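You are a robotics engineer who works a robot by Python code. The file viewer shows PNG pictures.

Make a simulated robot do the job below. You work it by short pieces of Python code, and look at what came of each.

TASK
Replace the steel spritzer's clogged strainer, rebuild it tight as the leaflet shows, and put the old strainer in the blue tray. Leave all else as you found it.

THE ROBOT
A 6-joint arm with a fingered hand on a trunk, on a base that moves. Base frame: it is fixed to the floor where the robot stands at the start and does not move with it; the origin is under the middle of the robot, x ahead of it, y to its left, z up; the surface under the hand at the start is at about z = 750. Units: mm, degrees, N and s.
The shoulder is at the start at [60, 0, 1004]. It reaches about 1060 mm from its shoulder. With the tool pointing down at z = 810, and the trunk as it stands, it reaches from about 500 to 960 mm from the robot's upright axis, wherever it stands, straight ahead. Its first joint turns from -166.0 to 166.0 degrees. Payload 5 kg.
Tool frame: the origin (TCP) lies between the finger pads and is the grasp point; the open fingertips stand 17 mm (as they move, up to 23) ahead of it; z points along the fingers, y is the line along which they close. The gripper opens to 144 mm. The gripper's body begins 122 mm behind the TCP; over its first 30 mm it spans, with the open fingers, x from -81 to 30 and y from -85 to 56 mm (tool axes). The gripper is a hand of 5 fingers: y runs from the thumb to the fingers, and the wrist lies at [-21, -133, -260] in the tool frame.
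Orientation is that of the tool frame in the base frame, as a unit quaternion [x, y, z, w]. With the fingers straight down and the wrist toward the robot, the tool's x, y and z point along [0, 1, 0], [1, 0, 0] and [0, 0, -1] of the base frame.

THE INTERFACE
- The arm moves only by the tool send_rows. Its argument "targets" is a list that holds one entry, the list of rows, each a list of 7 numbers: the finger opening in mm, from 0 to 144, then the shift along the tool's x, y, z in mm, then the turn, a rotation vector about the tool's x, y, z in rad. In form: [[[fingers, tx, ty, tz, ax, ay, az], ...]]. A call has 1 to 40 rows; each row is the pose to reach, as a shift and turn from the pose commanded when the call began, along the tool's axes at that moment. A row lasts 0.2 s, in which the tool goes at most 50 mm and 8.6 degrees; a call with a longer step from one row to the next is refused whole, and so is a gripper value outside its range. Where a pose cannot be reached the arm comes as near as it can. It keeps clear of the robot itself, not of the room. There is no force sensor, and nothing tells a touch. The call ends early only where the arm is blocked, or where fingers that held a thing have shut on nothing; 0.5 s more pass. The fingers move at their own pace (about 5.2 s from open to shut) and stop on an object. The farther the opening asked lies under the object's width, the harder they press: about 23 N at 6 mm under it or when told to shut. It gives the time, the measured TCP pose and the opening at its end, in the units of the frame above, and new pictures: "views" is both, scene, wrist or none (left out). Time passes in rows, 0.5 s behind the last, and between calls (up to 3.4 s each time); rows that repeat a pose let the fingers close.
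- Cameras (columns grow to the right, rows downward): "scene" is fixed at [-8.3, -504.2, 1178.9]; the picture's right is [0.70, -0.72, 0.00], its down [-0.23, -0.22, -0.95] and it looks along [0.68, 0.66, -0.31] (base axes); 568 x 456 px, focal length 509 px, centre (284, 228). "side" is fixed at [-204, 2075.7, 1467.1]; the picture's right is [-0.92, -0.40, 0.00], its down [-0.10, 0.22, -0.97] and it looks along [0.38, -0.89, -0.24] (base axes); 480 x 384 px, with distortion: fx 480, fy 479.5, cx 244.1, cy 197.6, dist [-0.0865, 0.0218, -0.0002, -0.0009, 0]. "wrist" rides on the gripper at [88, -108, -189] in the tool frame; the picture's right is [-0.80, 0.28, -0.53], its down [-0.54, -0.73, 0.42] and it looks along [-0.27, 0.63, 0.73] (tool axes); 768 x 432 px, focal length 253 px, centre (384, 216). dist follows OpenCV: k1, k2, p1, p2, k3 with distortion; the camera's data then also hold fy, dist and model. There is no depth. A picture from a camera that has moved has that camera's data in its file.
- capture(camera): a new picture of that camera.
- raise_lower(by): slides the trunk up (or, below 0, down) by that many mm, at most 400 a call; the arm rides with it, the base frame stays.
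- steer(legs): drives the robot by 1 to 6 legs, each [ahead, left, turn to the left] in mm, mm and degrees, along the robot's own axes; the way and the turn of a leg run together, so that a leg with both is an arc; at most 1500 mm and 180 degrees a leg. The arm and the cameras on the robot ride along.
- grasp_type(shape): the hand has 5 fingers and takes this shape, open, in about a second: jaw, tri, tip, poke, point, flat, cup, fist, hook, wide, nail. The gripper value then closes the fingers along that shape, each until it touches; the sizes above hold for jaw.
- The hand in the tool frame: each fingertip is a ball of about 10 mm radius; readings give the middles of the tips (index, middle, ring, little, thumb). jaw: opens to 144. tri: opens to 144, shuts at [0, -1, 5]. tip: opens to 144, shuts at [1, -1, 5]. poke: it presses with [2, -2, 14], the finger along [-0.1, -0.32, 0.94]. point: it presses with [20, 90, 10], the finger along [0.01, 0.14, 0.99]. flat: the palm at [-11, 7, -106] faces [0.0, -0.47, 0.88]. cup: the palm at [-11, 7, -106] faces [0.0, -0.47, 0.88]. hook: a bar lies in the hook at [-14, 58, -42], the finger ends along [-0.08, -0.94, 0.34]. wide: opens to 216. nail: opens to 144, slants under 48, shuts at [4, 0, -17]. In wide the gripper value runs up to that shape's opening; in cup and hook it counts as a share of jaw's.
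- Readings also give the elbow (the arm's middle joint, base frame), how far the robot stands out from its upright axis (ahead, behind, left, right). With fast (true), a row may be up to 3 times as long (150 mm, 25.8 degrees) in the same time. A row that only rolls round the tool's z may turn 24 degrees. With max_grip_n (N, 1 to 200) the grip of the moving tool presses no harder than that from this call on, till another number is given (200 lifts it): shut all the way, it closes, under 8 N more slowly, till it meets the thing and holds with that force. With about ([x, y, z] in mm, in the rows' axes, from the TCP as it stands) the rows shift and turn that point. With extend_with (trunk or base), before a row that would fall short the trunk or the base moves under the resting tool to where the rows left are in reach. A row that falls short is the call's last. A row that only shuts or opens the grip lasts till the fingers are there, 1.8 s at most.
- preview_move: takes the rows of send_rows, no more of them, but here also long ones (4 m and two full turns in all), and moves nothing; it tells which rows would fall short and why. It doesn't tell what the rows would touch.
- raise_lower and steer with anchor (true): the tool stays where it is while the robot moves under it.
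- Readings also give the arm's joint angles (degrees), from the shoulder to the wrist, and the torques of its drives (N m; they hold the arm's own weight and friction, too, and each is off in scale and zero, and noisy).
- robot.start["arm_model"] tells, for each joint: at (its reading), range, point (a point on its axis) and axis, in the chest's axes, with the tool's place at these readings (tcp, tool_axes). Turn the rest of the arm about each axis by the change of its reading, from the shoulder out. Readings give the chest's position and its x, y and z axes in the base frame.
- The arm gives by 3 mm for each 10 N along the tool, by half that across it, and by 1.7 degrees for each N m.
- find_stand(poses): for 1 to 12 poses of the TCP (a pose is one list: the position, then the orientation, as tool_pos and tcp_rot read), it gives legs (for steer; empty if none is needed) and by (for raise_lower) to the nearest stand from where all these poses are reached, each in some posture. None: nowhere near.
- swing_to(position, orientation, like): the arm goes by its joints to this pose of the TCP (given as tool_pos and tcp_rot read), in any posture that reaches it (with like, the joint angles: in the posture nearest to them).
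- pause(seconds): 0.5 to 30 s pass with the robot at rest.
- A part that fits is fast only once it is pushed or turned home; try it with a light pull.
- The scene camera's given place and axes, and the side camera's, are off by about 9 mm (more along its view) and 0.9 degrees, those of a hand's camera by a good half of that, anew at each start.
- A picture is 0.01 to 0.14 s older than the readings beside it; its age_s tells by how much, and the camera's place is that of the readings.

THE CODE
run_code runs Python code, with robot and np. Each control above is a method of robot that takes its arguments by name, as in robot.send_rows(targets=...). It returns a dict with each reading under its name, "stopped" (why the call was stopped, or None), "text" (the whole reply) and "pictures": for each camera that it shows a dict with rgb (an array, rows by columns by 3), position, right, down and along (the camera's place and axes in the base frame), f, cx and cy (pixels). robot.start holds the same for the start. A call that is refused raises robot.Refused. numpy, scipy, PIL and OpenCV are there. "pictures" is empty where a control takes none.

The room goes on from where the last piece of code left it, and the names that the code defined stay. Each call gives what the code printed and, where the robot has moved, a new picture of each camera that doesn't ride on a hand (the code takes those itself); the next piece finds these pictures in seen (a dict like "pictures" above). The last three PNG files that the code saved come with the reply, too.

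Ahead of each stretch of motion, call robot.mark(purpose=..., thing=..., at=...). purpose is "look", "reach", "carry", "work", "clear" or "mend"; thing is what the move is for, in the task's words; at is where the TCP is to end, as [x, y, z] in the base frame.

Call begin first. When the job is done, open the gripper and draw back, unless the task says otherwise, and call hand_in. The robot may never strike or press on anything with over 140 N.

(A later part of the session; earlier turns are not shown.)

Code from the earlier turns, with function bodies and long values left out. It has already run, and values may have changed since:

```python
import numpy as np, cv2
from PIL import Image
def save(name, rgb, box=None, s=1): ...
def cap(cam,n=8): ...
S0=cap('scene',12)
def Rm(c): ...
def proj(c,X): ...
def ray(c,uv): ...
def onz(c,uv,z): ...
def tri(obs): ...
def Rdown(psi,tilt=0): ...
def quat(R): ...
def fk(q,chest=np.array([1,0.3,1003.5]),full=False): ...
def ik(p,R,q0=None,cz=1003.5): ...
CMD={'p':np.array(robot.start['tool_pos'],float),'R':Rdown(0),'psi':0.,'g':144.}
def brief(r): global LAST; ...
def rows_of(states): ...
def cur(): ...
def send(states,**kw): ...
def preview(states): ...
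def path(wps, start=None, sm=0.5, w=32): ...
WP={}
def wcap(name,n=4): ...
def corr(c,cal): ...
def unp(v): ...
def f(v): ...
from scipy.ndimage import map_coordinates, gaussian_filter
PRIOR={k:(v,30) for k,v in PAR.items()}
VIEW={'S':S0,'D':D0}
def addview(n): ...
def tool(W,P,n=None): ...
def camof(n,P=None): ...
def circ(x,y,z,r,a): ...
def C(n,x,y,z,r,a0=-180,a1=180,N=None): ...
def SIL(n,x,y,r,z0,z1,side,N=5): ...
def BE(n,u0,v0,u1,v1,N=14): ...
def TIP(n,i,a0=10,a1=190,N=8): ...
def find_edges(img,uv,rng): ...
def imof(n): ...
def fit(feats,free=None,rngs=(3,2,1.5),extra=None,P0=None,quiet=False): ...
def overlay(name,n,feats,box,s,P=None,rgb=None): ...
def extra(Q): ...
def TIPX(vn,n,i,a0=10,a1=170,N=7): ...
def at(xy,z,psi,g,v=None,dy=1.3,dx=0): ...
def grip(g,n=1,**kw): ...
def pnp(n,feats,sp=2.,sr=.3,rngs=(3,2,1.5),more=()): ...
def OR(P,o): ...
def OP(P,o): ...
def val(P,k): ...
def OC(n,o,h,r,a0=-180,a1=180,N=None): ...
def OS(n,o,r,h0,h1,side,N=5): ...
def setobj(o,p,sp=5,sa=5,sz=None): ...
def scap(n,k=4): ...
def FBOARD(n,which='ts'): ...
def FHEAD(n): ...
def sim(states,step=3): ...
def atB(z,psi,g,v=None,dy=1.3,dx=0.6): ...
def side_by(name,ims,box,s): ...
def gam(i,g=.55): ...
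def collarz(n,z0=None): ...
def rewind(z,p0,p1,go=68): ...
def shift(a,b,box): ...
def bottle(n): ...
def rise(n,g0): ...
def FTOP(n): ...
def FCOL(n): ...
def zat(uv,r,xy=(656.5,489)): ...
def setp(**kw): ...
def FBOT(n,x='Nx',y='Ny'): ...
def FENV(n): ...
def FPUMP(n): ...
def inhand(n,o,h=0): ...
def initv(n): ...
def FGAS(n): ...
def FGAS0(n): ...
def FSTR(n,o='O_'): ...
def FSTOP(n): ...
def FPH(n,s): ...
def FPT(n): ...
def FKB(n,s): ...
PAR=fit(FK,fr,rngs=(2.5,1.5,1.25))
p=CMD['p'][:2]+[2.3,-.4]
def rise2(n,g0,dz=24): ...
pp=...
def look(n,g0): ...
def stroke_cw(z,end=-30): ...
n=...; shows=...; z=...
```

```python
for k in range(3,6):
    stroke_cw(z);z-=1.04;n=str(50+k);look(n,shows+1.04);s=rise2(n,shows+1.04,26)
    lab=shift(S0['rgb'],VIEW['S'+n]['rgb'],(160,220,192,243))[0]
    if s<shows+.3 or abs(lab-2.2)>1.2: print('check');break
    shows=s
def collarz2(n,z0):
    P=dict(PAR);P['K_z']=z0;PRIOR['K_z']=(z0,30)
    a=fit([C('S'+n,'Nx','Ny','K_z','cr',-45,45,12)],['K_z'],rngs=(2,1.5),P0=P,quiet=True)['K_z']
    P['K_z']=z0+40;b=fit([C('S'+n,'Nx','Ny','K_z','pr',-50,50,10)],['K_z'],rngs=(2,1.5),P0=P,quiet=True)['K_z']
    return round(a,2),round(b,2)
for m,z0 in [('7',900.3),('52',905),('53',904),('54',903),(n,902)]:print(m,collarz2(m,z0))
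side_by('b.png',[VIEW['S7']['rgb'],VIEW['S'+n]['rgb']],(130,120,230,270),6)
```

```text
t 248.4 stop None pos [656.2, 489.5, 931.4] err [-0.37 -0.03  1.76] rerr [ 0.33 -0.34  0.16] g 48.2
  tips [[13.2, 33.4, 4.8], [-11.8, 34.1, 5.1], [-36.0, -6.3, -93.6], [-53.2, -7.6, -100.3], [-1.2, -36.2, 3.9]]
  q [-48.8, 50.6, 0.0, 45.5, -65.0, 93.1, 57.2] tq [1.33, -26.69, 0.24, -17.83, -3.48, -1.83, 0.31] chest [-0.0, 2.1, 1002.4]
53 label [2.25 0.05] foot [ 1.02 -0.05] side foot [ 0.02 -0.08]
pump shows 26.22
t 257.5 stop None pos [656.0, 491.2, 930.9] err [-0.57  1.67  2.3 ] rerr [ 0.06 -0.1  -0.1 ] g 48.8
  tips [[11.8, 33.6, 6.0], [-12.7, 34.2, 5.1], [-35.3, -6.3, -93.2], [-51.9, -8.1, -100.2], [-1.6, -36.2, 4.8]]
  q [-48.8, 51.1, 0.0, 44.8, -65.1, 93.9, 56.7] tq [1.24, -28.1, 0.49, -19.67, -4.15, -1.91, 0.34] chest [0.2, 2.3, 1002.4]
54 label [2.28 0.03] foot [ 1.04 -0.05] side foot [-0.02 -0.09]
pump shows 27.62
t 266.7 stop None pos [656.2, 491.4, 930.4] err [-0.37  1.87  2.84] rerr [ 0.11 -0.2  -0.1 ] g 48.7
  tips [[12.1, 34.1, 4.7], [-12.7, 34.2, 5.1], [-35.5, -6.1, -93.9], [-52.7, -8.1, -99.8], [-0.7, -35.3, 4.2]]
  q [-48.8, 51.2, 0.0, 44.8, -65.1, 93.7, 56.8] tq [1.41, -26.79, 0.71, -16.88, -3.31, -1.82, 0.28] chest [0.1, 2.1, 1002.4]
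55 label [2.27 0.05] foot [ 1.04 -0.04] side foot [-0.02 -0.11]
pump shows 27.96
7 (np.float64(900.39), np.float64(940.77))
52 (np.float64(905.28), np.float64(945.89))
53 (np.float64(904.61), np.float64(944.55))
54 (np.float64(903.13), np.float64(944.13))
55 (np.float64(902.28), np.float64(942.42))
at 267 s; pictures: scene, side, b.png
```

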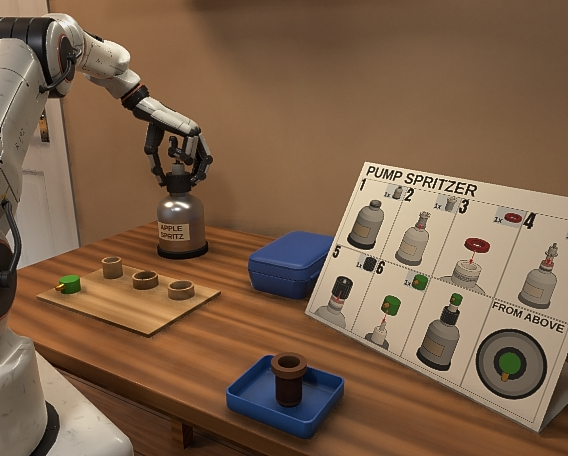

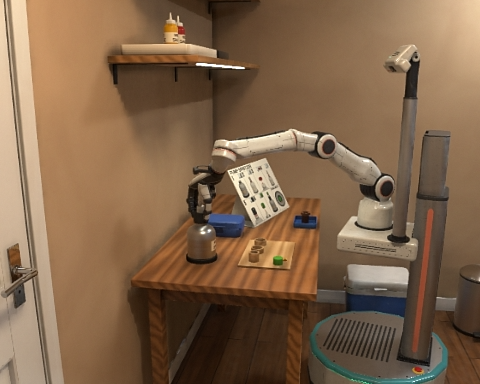

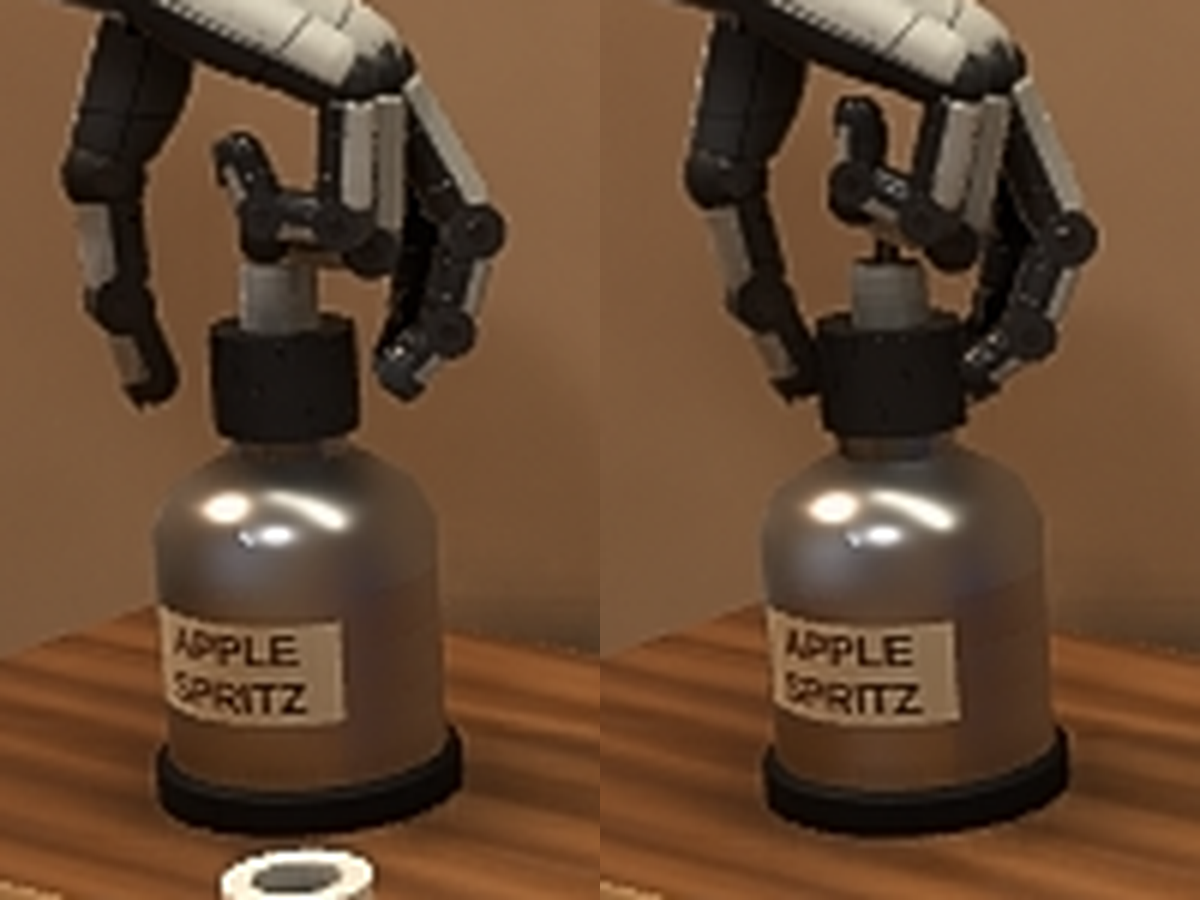

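```python
stroke_cw(z);z-=1.04;n='56';look(n,29.2);print(collarz2(n,901.2))
lab=shift(S0['rgb'],VIEW['S'+n]['rgb'],(160,220,192,243))[0]
if abs(lab-2.2)<.6:
    stroke_cw(z,35);n='57';look(n,29.5);print(collarz2(n,900.7))
side_by('a.png',[gam(WP['56']['rgb']),gam(WP[n]['rgb'])],(300,200,440,350),5)
side_by('b.png',[VIEW['S56']['rgb'],VIEW['S'+n]['rgb']],(130,120,230,270),6)
```

```text
t 275.7 stop None pos [656.2, 491.0, 929.5] err [-0.37  1.47  2.98] rerr [ 0.02 -0.26  0.26] g 49.2
  tips [[12.7, 32.7, 5.8], [-12.2, 34.5, 6.0], [-35.5, -6.1, -93.9], [-53.0, -7.0, -100.0], [-0.8, -35.9, 3.9]]
  q [-48.9, 51.0, 0.0, 45.1, -65.1, 93.4, 56.8] tq [2.58, -24.97, 0.89, -16.89, -3.85, -1.32, 0.13] chest [-0.0, 2.3, 1002.4]
56 label [2.3  0.06] foot [ 1.04 -0.04] side foot [-0.02 -0.08]
pump shows 29.45
(np.float64(901.27), np.float64(941.88))
t 283.1 stop None pos [657.3, 488.4, 928.5] err [0.85 0.47 1.71] rerr [ 0.3  -0.16 -0.03] g 47.7
  tips [[13.5, 33.8, 5.3], [-11.6, 33.0, 6.1], [-35.1, -7.2, -93.5], [-52.4, -8.0, -100.4], [0.3, -34.7, 4.0]]
  q [-38.3, 33.9, 0.0, 73.5, -13.9, 41.0, -5.3] tq [0.62, -23.95, 0.33, -17.78, -0.36, -1.37, 0.1] chest [0.4, 2.0, 1002.4]
57 label [2.23 0.08] foot [ 1.25 -0.03] side foot [-0.11 -0.29]
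pump shows 29.18
(np.float64(900.6), np.float64(940.58))
at 283 s; pictures: scene, side, a.png, b.png
```

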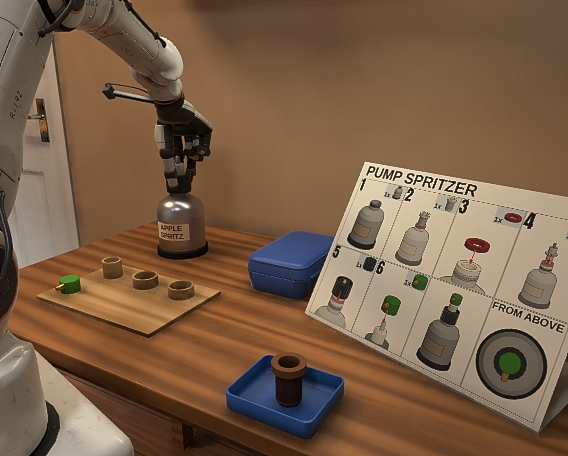

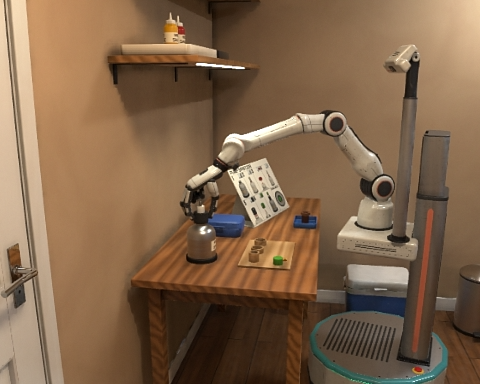

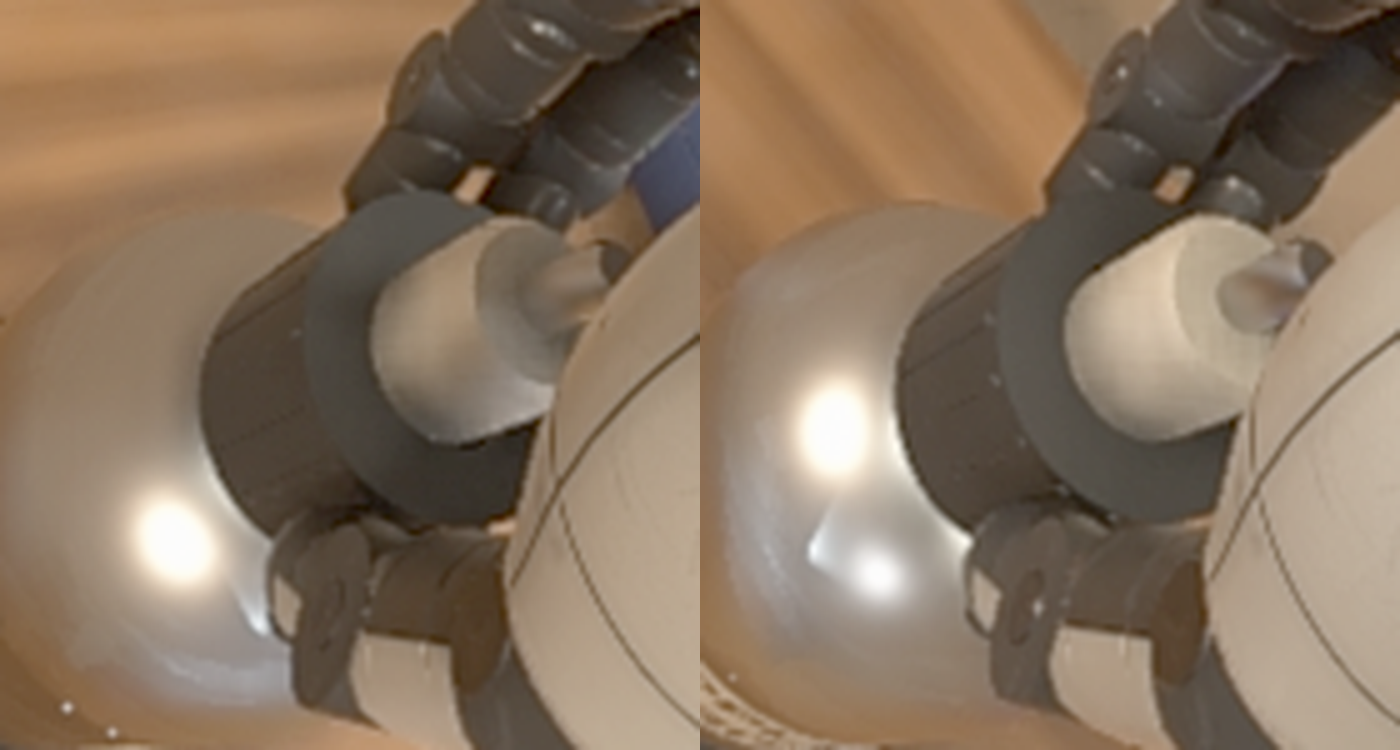

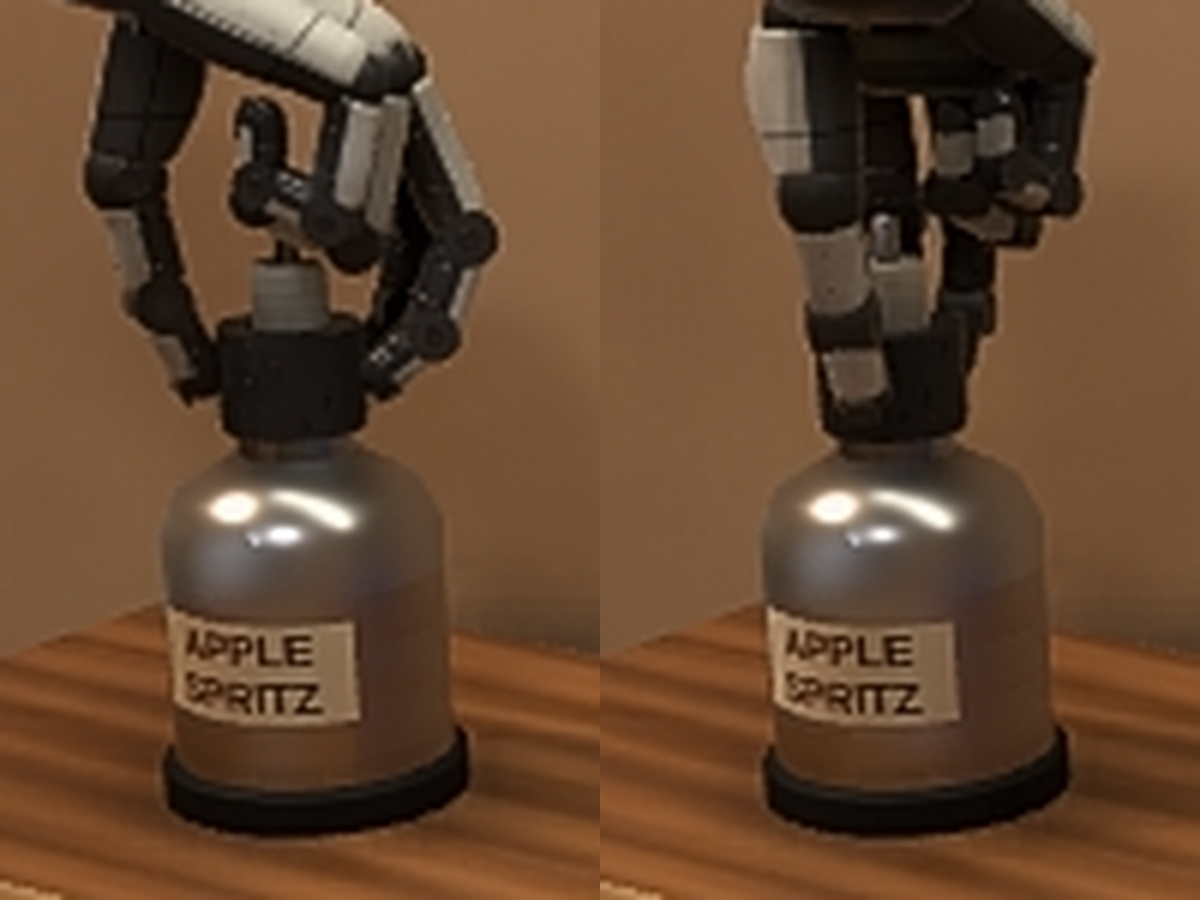

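```python
robot.mark(purpose='work',thing="spritzer's black collar",at=[657,488,925])
send(path([atB(z-2.2,13,40,50)],w=30,sm=.3))
n='58';look(n,30);print(collarz2(n,900.5))
side_by('a.png',[gam(WP['57']['rgb']),gam(WP[n]['rgb'])],(320,220,430,330),7)
side_by('b.png',[VIEW['S57']['rgb'],VIEW['S'+n]['rgb']],(130,120,230,270),6)
```

```text
t 284.6 stop None pos [657.3, 488.6, 928.1] err [0.98 0.23 2.27] rerr [ 0.18 -0.14 -0.09] g 47.7
  tips [[13.5, 33.8, 5.3], [-11.6, 33.0, 6.1], [-35.1, -7.2, -93.5], [-52.4, -8.0, -100.4], [0.3, -34.7, 4.0]]
  q [-42.8, 35.2, 0.0, 71.5, -39.1, 49.8, 31.3] tq [2.18, -22.88, 1.2, -18.12, -1.88, -1.44, 0.02] chest [-0.1, 2.0, 1002.5]
58 label [2.19 0.08] foot [ 1.22 -0.02] side foot [-0.07 -0.24]
pump shows 29.65
(np.float64(900.39), np.float64(940.22))
at 285 s; pictures: scene, side, a.png, b.png
```

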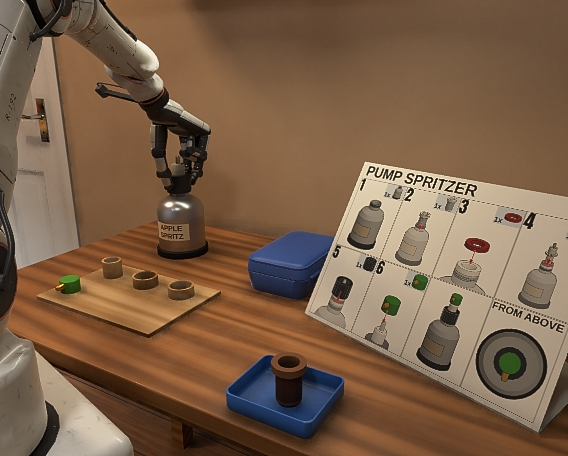

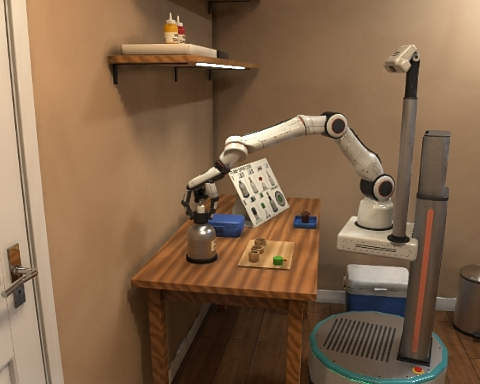

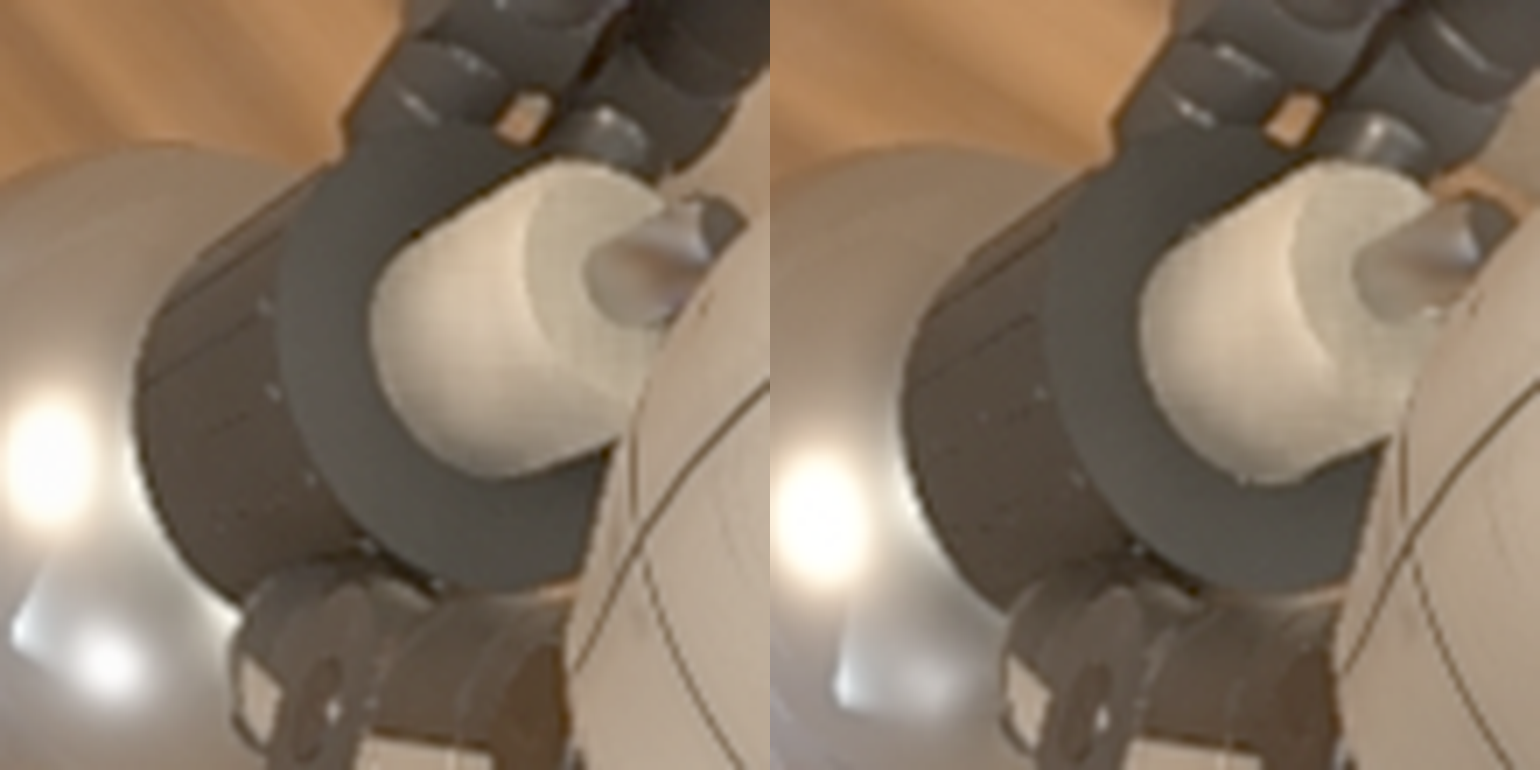

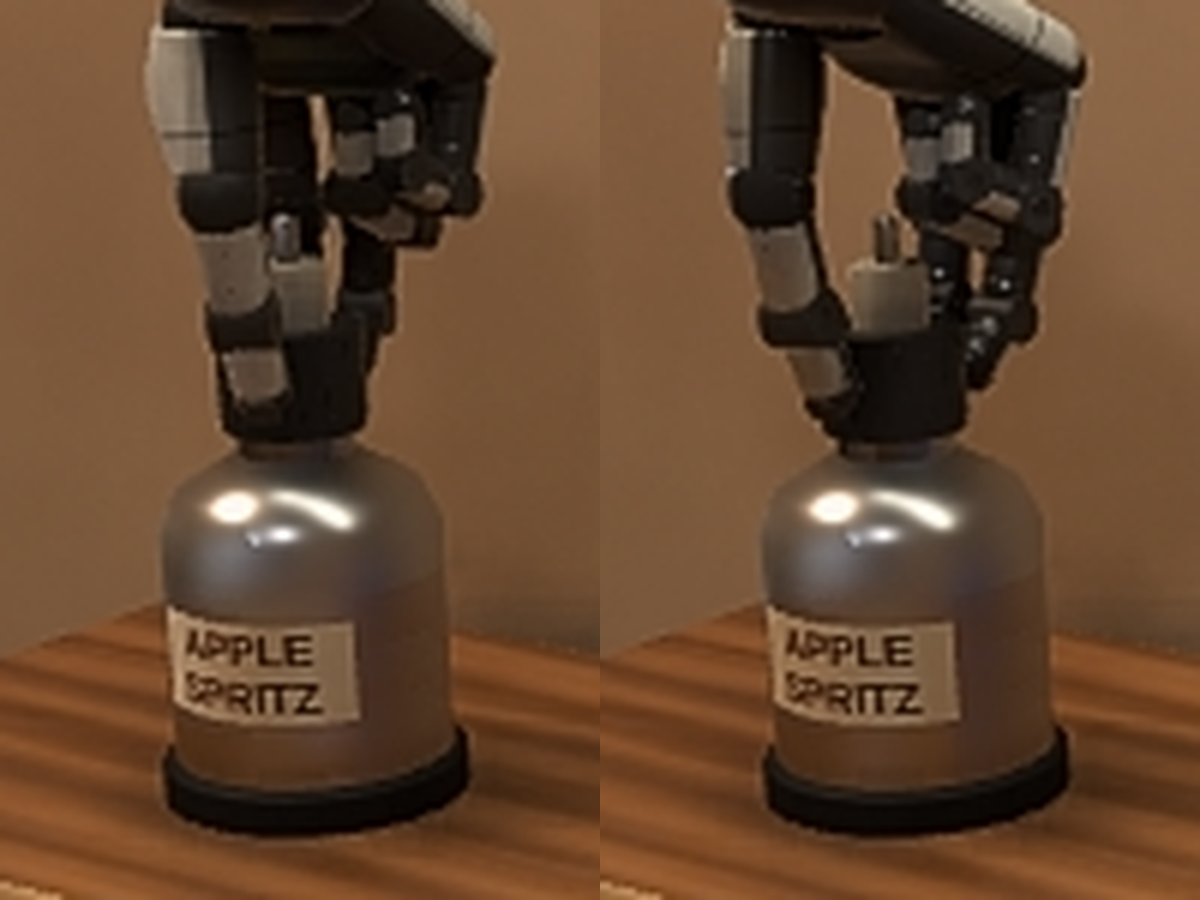

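```python
send(path([atB(z-2.5,-2,40,50)],w=25,sm=.3))
n='59';look(n,30);print(collarz2(n,900.5))
side_by('a.png',[gam(WP['58']['rgb']),gam(WP[n]['rgb'])],(320,220,430,330),7)
side_by('b.png',[VIEW['S58']['rgb'],VIEW['S'+n]['rgb']],(130,120,230,270),6)
```

```text
t 285.8 stop None pos [656.9, 488.9, 928.0] err [0.58 0.16 2.65] rerr [ 0.32 -0.33  0.06] g 47.7
  tips [[13.5, 33.8, 5.3], [-12.9, 33.3, 5.9], [-35.1, -7.2, -93.5], [-52.4, -8.0, -100.4], [-1.4, -34.7, 3.6]]
  q [-45.6, 38.4, 0.0, 66.5, -50.6, 62.0, 46.5] tq [1.11, -23.69, 0.59, -16.15, -2.21, -0.7, 0.03] chest [0.2, 2.2, 1002.4]
59 label [2.28 0.07] foot [ 1.12 -0.02] side foot [-0.  -0.2]
pump shows 30.12
(np.float64(900.32), np.float64(940.54))
at 286 s; pictures: scene, side, a.png, b.png
```

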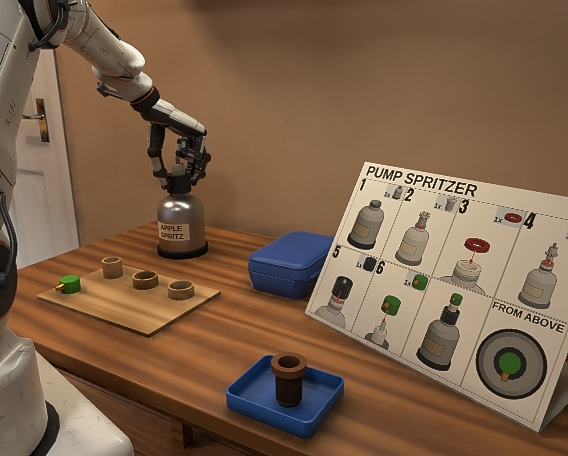

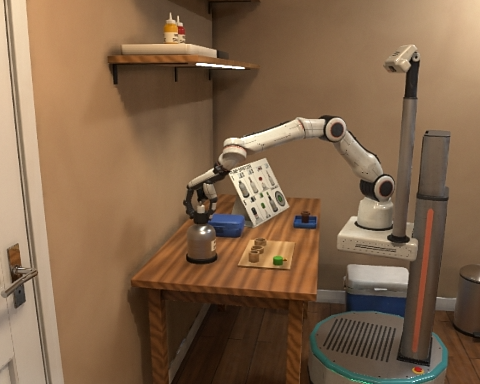

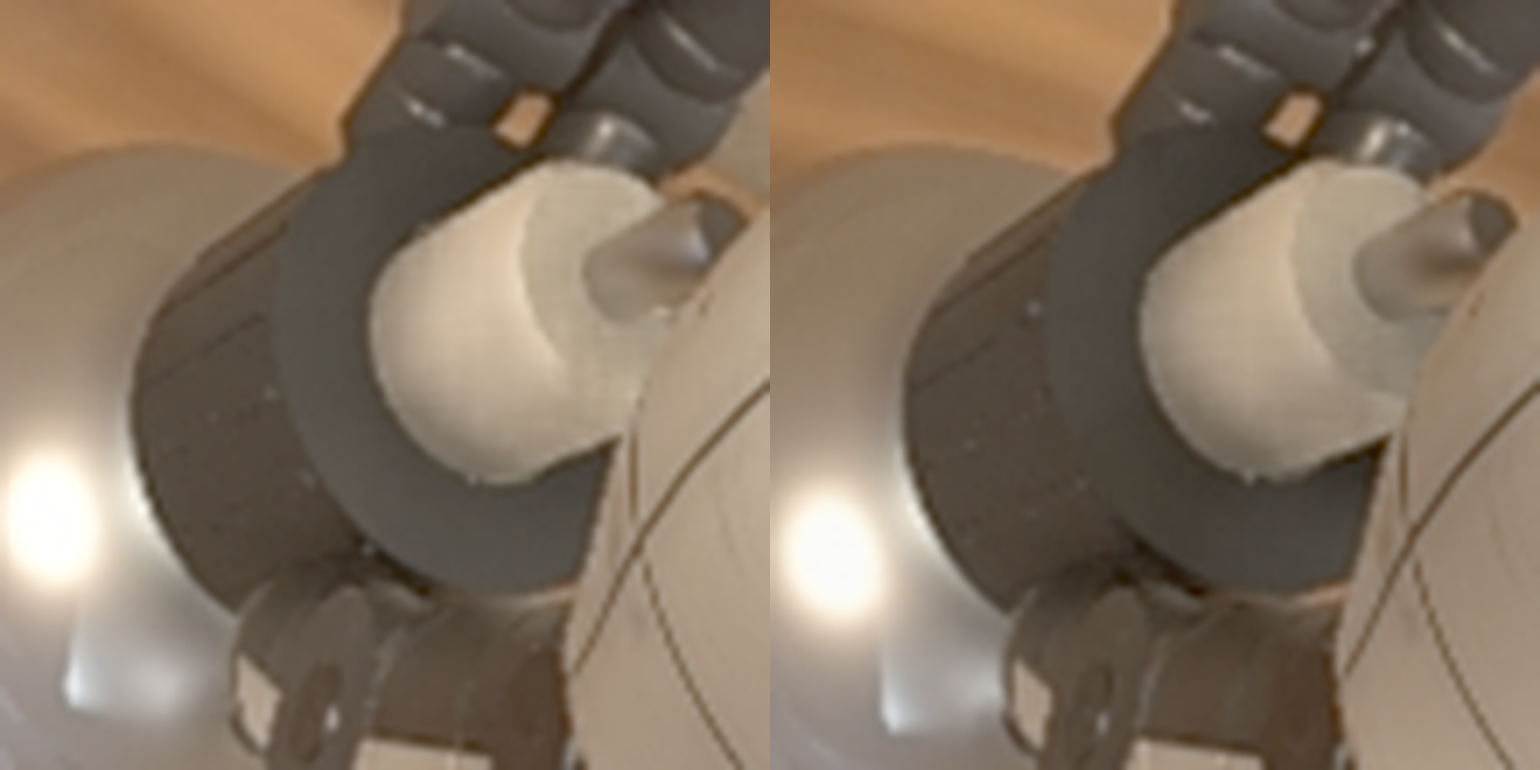

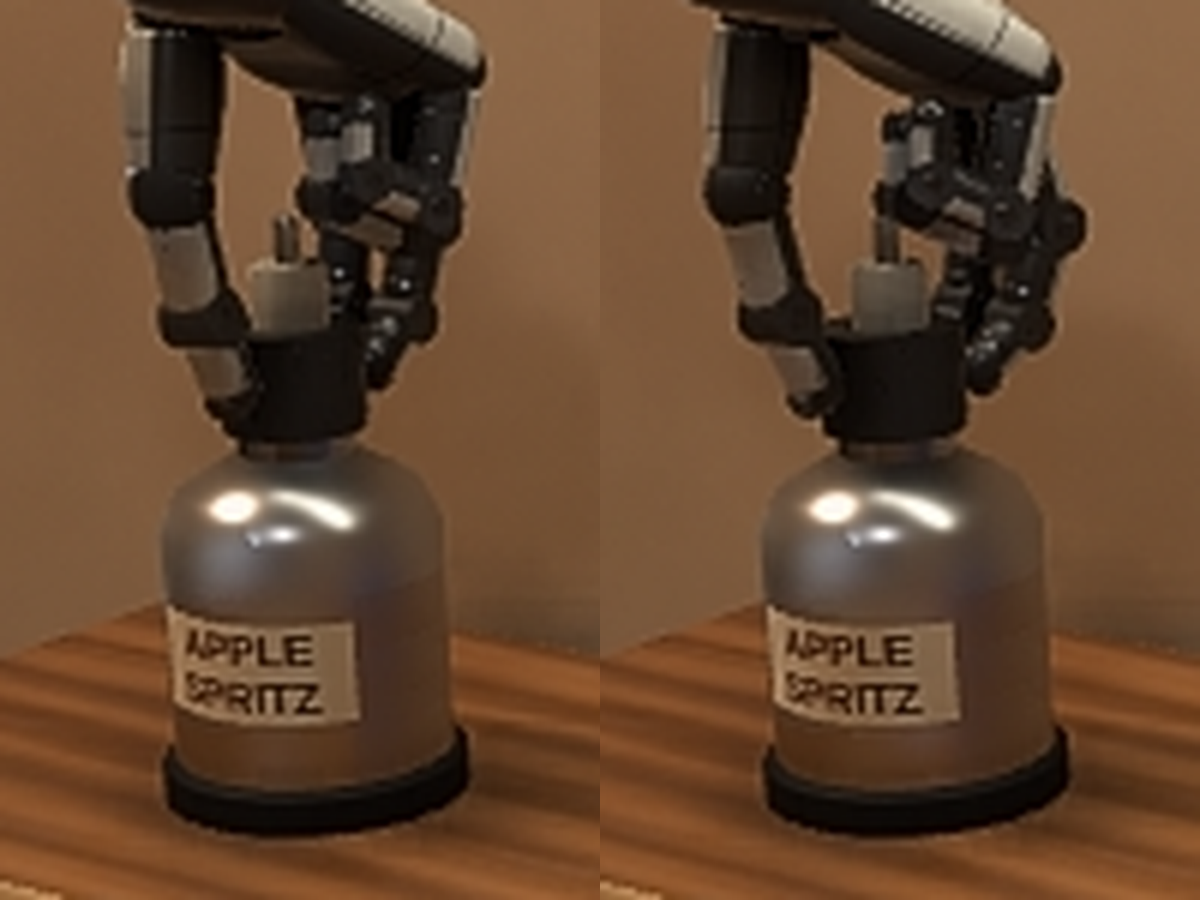

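```python
send(path([atB(z-2.6,-18,40,50)],w=25,sm=.3))
n='60';look(n,30.2);print(collarz2(n,900.3))
side_by('a.png',[gam(WP['59']['rgb']),gam(WP[n]['rgb'])],(320,220,430,330),7)
side_by('b.png',[VIEW['S59']['rgb'],VIEW['S'+n]['rgb']],(130,150,230,270),5)
```

```text
t 287.1 stop None pos [655.8, 489.5, 927.7] err [-0.63  0.31  2.64] rerr [-0.03 -0.16  0.5 ] g 47.9
  tips [[12.8, 32.8, 5.1], [-11.8, 32.7, 6.5], [-35.9, -7.1, -92.4], [-52.4, -8.0, -100.4], [-2.9, -35.6, 4.2]]
  q [-47.8, 44.4, 0.0, 56.7, -58.9, 78.3, 54.6] tq [1.57, -23.17, 1.0, -14.81, -2.15, -0.54, 0.27] chest [0.1, 2.1, 1002.4]
60 label [2.3  0.04] foot [ 1.12 -0.02] side foot [-0.02 -0.13]
pump shows 29.91
(np.float64(900.2), np.float64(940.37))
at 287 s; pictures: scene, side, a.png, b.png
```

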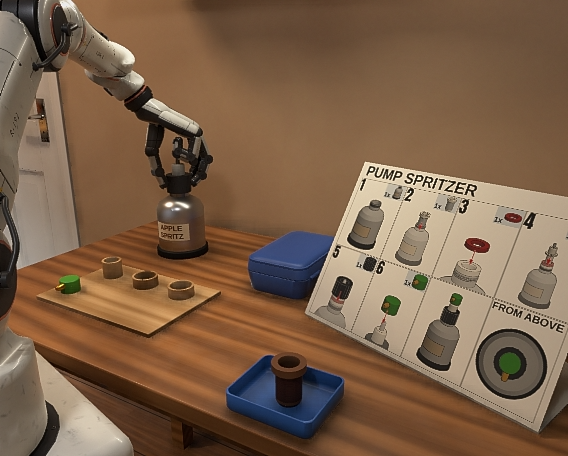

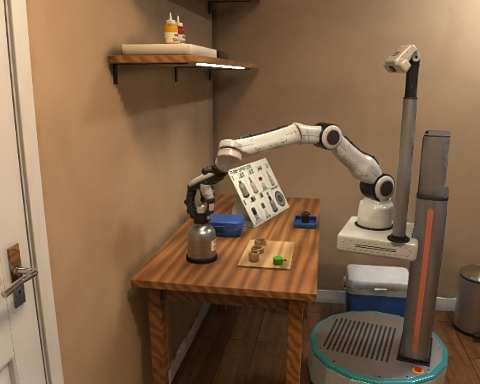

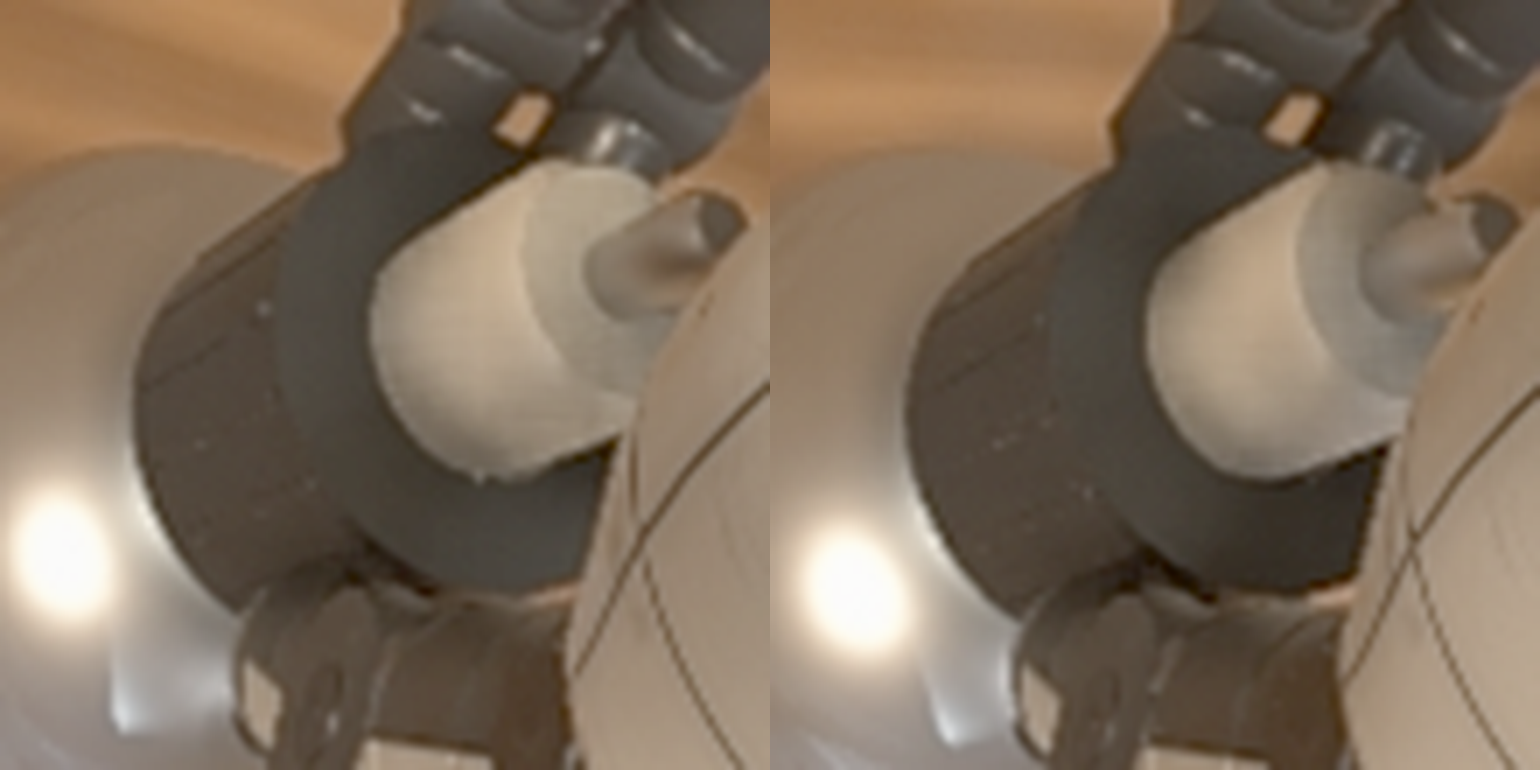

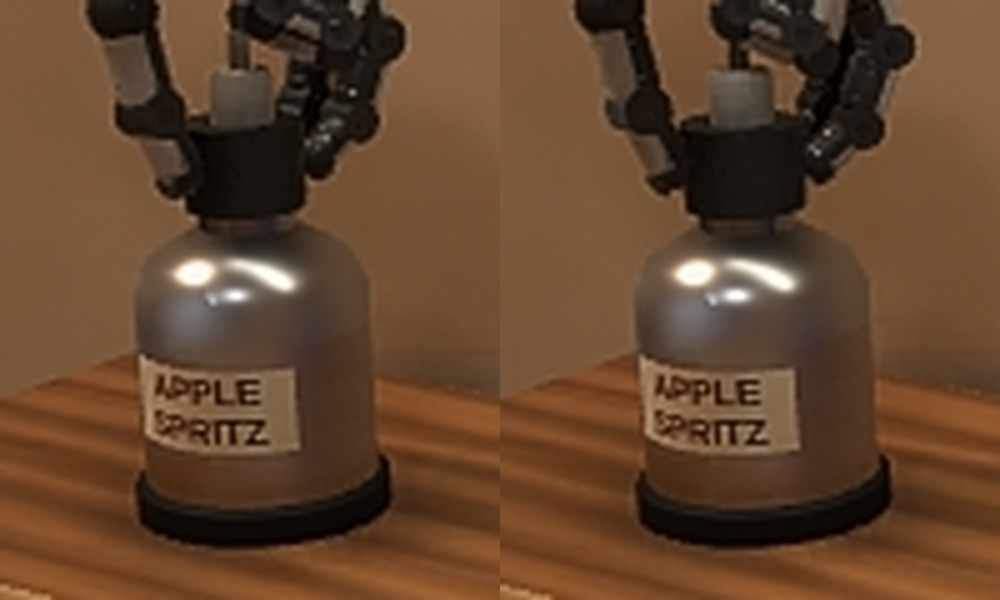

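```python
send(path([atB(z-2.6,-30,40,50)],w=20,sm=.3))
n='61';look(n,30.2);print(collarz2(n,900.3))
side_by('a.png',[gam(WP['60']['rgb']),gam(WP[n]['rgb'])],(320,220,430,330),7)
side_by('b.png',[VIEW['S60']['rgb'],VIEW['S'+n]['rgb']],(130,150,230,270),5)
```

```text
t 288.3 stop None pos [656.2, 489.8, 927.6] err [-0.37  0.27  2.68] rerr [ 0.06 -0.1   0.67] g 47.9
  tips [[12.8, 32.8, 5.1], [-11.8, 32.7, 6.5], [-36.1, -5.9, -93.3], [-52.3, -8.5, -100.1], [-2.6, -35.9, 2.9]]
  q [-48.8, 50.7, 0.0, 45.8, -64.7, 92.6, 56.8] tq [1.7, -25.12, 0.04, -15.98, -2.47, -0.27, 0.34] chest [0.3, 2.3, 1002.4]
61 label [2.29 0.06] foot [ 1.08 -0.02] side foot [ 0.01 -0.11]
pump shows 29.82
(np.float64(900.15), np.float64(940.38))
at 288 s; pictures: scene, side, a.png, b.png
```

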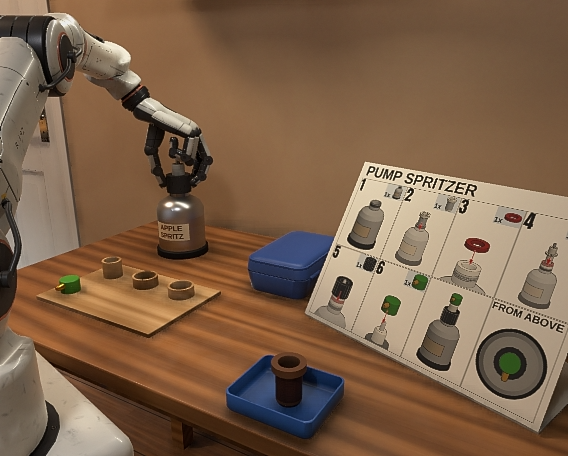

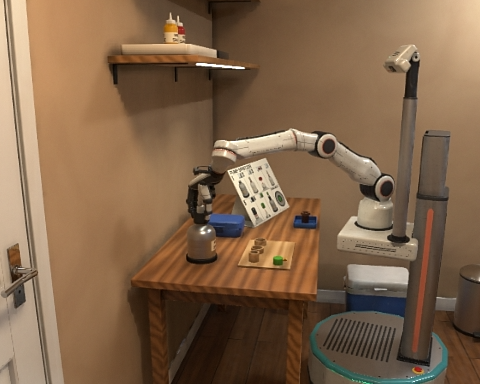

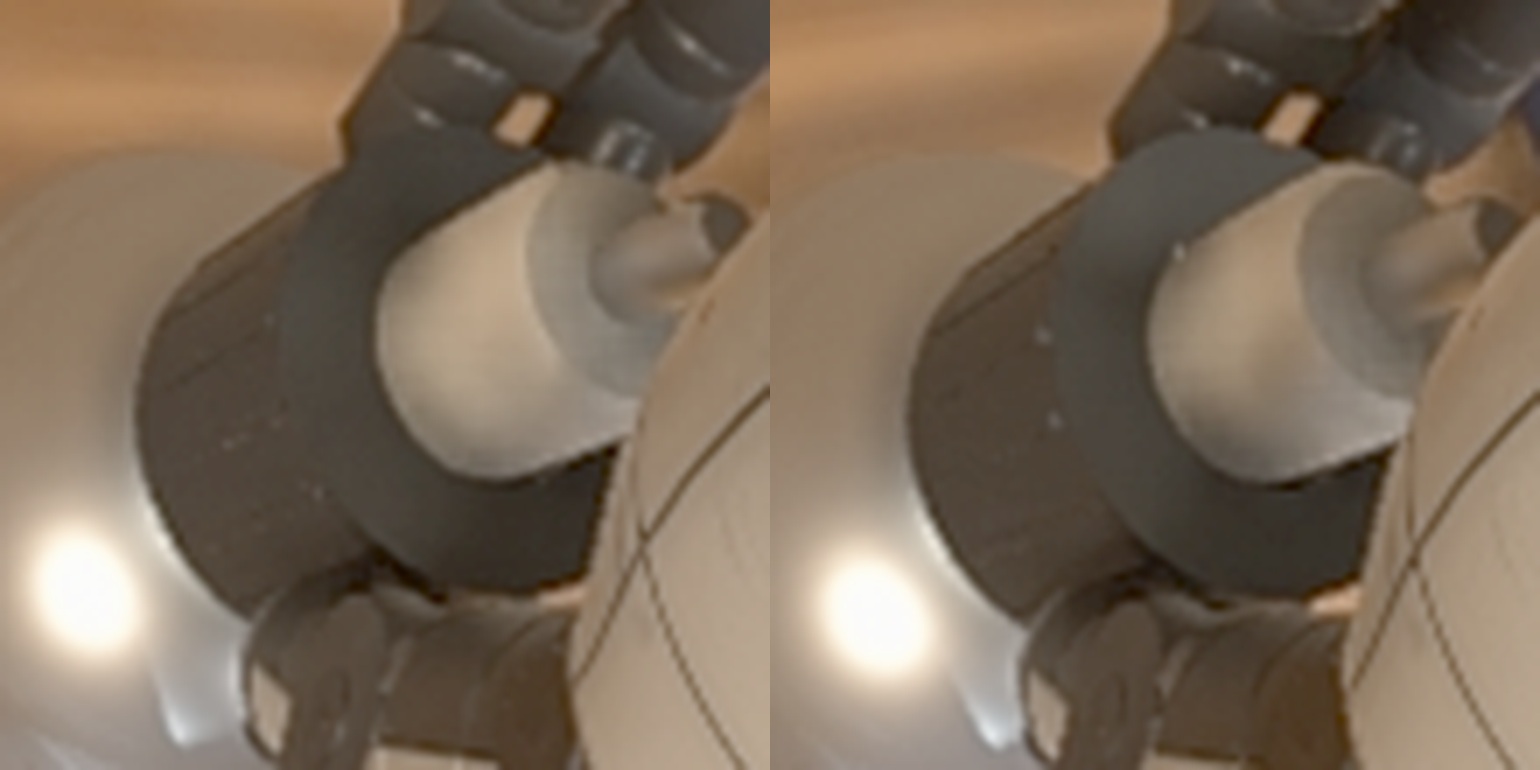

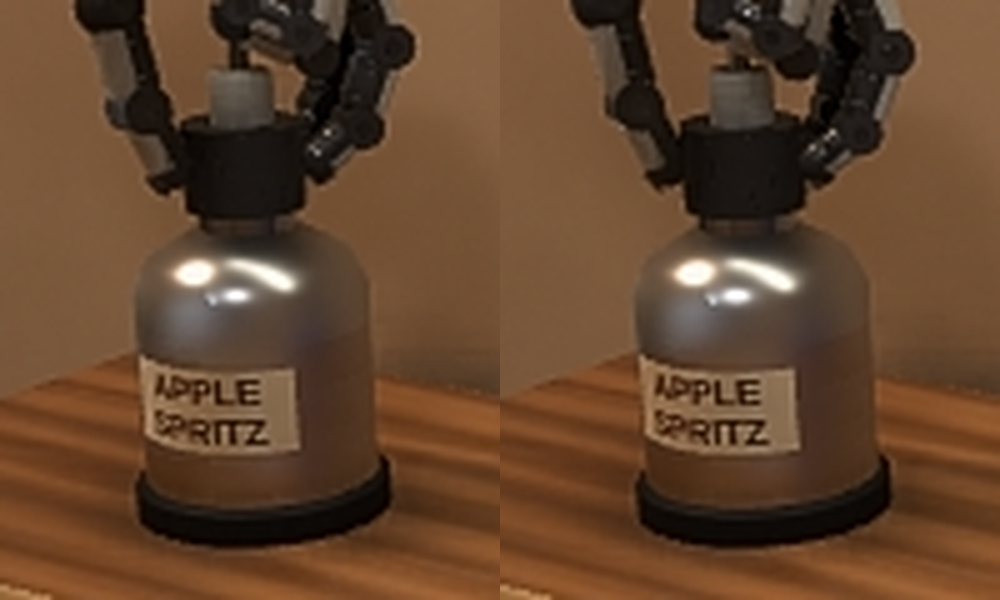

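```python
pp=path([atB(z-2.6,-40,40,50)],w=18,sm=.3)
r=preview(pp)
assert 'every row' in r['text']
send(pp)
n='62';look(n,30.2);print(collarz2(n,900.3))
def unwrap(n):
    W=WP[n];ax=tool(W,PAR,n)[0]+W['cR']@np.array([.0,.8,0])
    fr=setobj('K_',[ax[0],ax[1],900.6],sp=3,sa=.2,sz=.3)
    P=fit([OC(n,'K_',40,15.2,-70,70),OC(n,'K_',40,28.3,-75,40),OC(n,'K_',0,28.3,-65,15)],fr,rngs=(2.5,2,1.5),quiet=True)
    c=camof(n,P);a=np.radians(W['psi']+np.arange(60,180,.25));hs=np.arange(5,37,.25)
    X=np.array([circ(P['K_x'],P['K_y'],P['K_z']+h,28.5,a) for h in hs[::-1]]);uv=proj(c,X.reshape(-1,3)).reshape(len(hs),len(a),2)
    g=map_coordinates(W['rgb'].astype(float).mean(2),[uv[...,1]-.5,uv[...,0]-.5],order=3);g-=gaussian_filter(g,(20,20));return np.clip(128+g*25,0,255).astype(np.uint8)
for m,ps in zip(['57','58','59','60','61','62'],[35,13,-2,-18,-30,-40]):WP[m]['psi']=ps
Image.fromarray(np.vstack([unwrap(m) for m in ['57','58','59','60','61','62']])).resize((1200,900)).save('c.png')
side_by('a.png',[gam(WP['61']['rgb']),gam(WP[n]['rgb'])],(320,220,430,330),7)
side_by('b.png',[VIEW['S61']['rgb'],VIEW['S'+n]['rgb']],(130,150,230,270),5)
```

```text
every row is in reach
fingertips at the last pose, as now bent (base frame): [[690.0, 479.0, 920.0], [674.0, 460.0, 919.0], [629.0, 467.0, 1018.0], [616.0, 455.0, 1025.0], [627.0, 511.0, 922.0]]
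t 290.0 stop None pos [656.4, 492.4, 927.6] err [-0.22  2.62  2.68] rerr [-0.16 -0.2   1.08] g 47.6
  tips [[12.8, 32.8, 5.1], [-11.8, 32.7, 6.5], [-36.1, -5.9, -93.3], [-52.3, -8.5, -100.1], [-3.0, -35.9, 3.3]]
  q [-49.4, 59.5, 0.0, 30.4, -71.7, 108.1, 53.9] tq [2.83, -26.37, 0.5, -15.62, -3.34, -1.24, 0.87] chest [-0.2, 2.2, 1002.5]
62 label [ 0.41 -0.22] foot [ 0.49 -0.29] side foot [-0.29  0.14]
pump shows 29.69
(np.float64(900.46), np.float64(940.79))
at 290 s; pictures: scene, side, c.png, a.png, b.png
```

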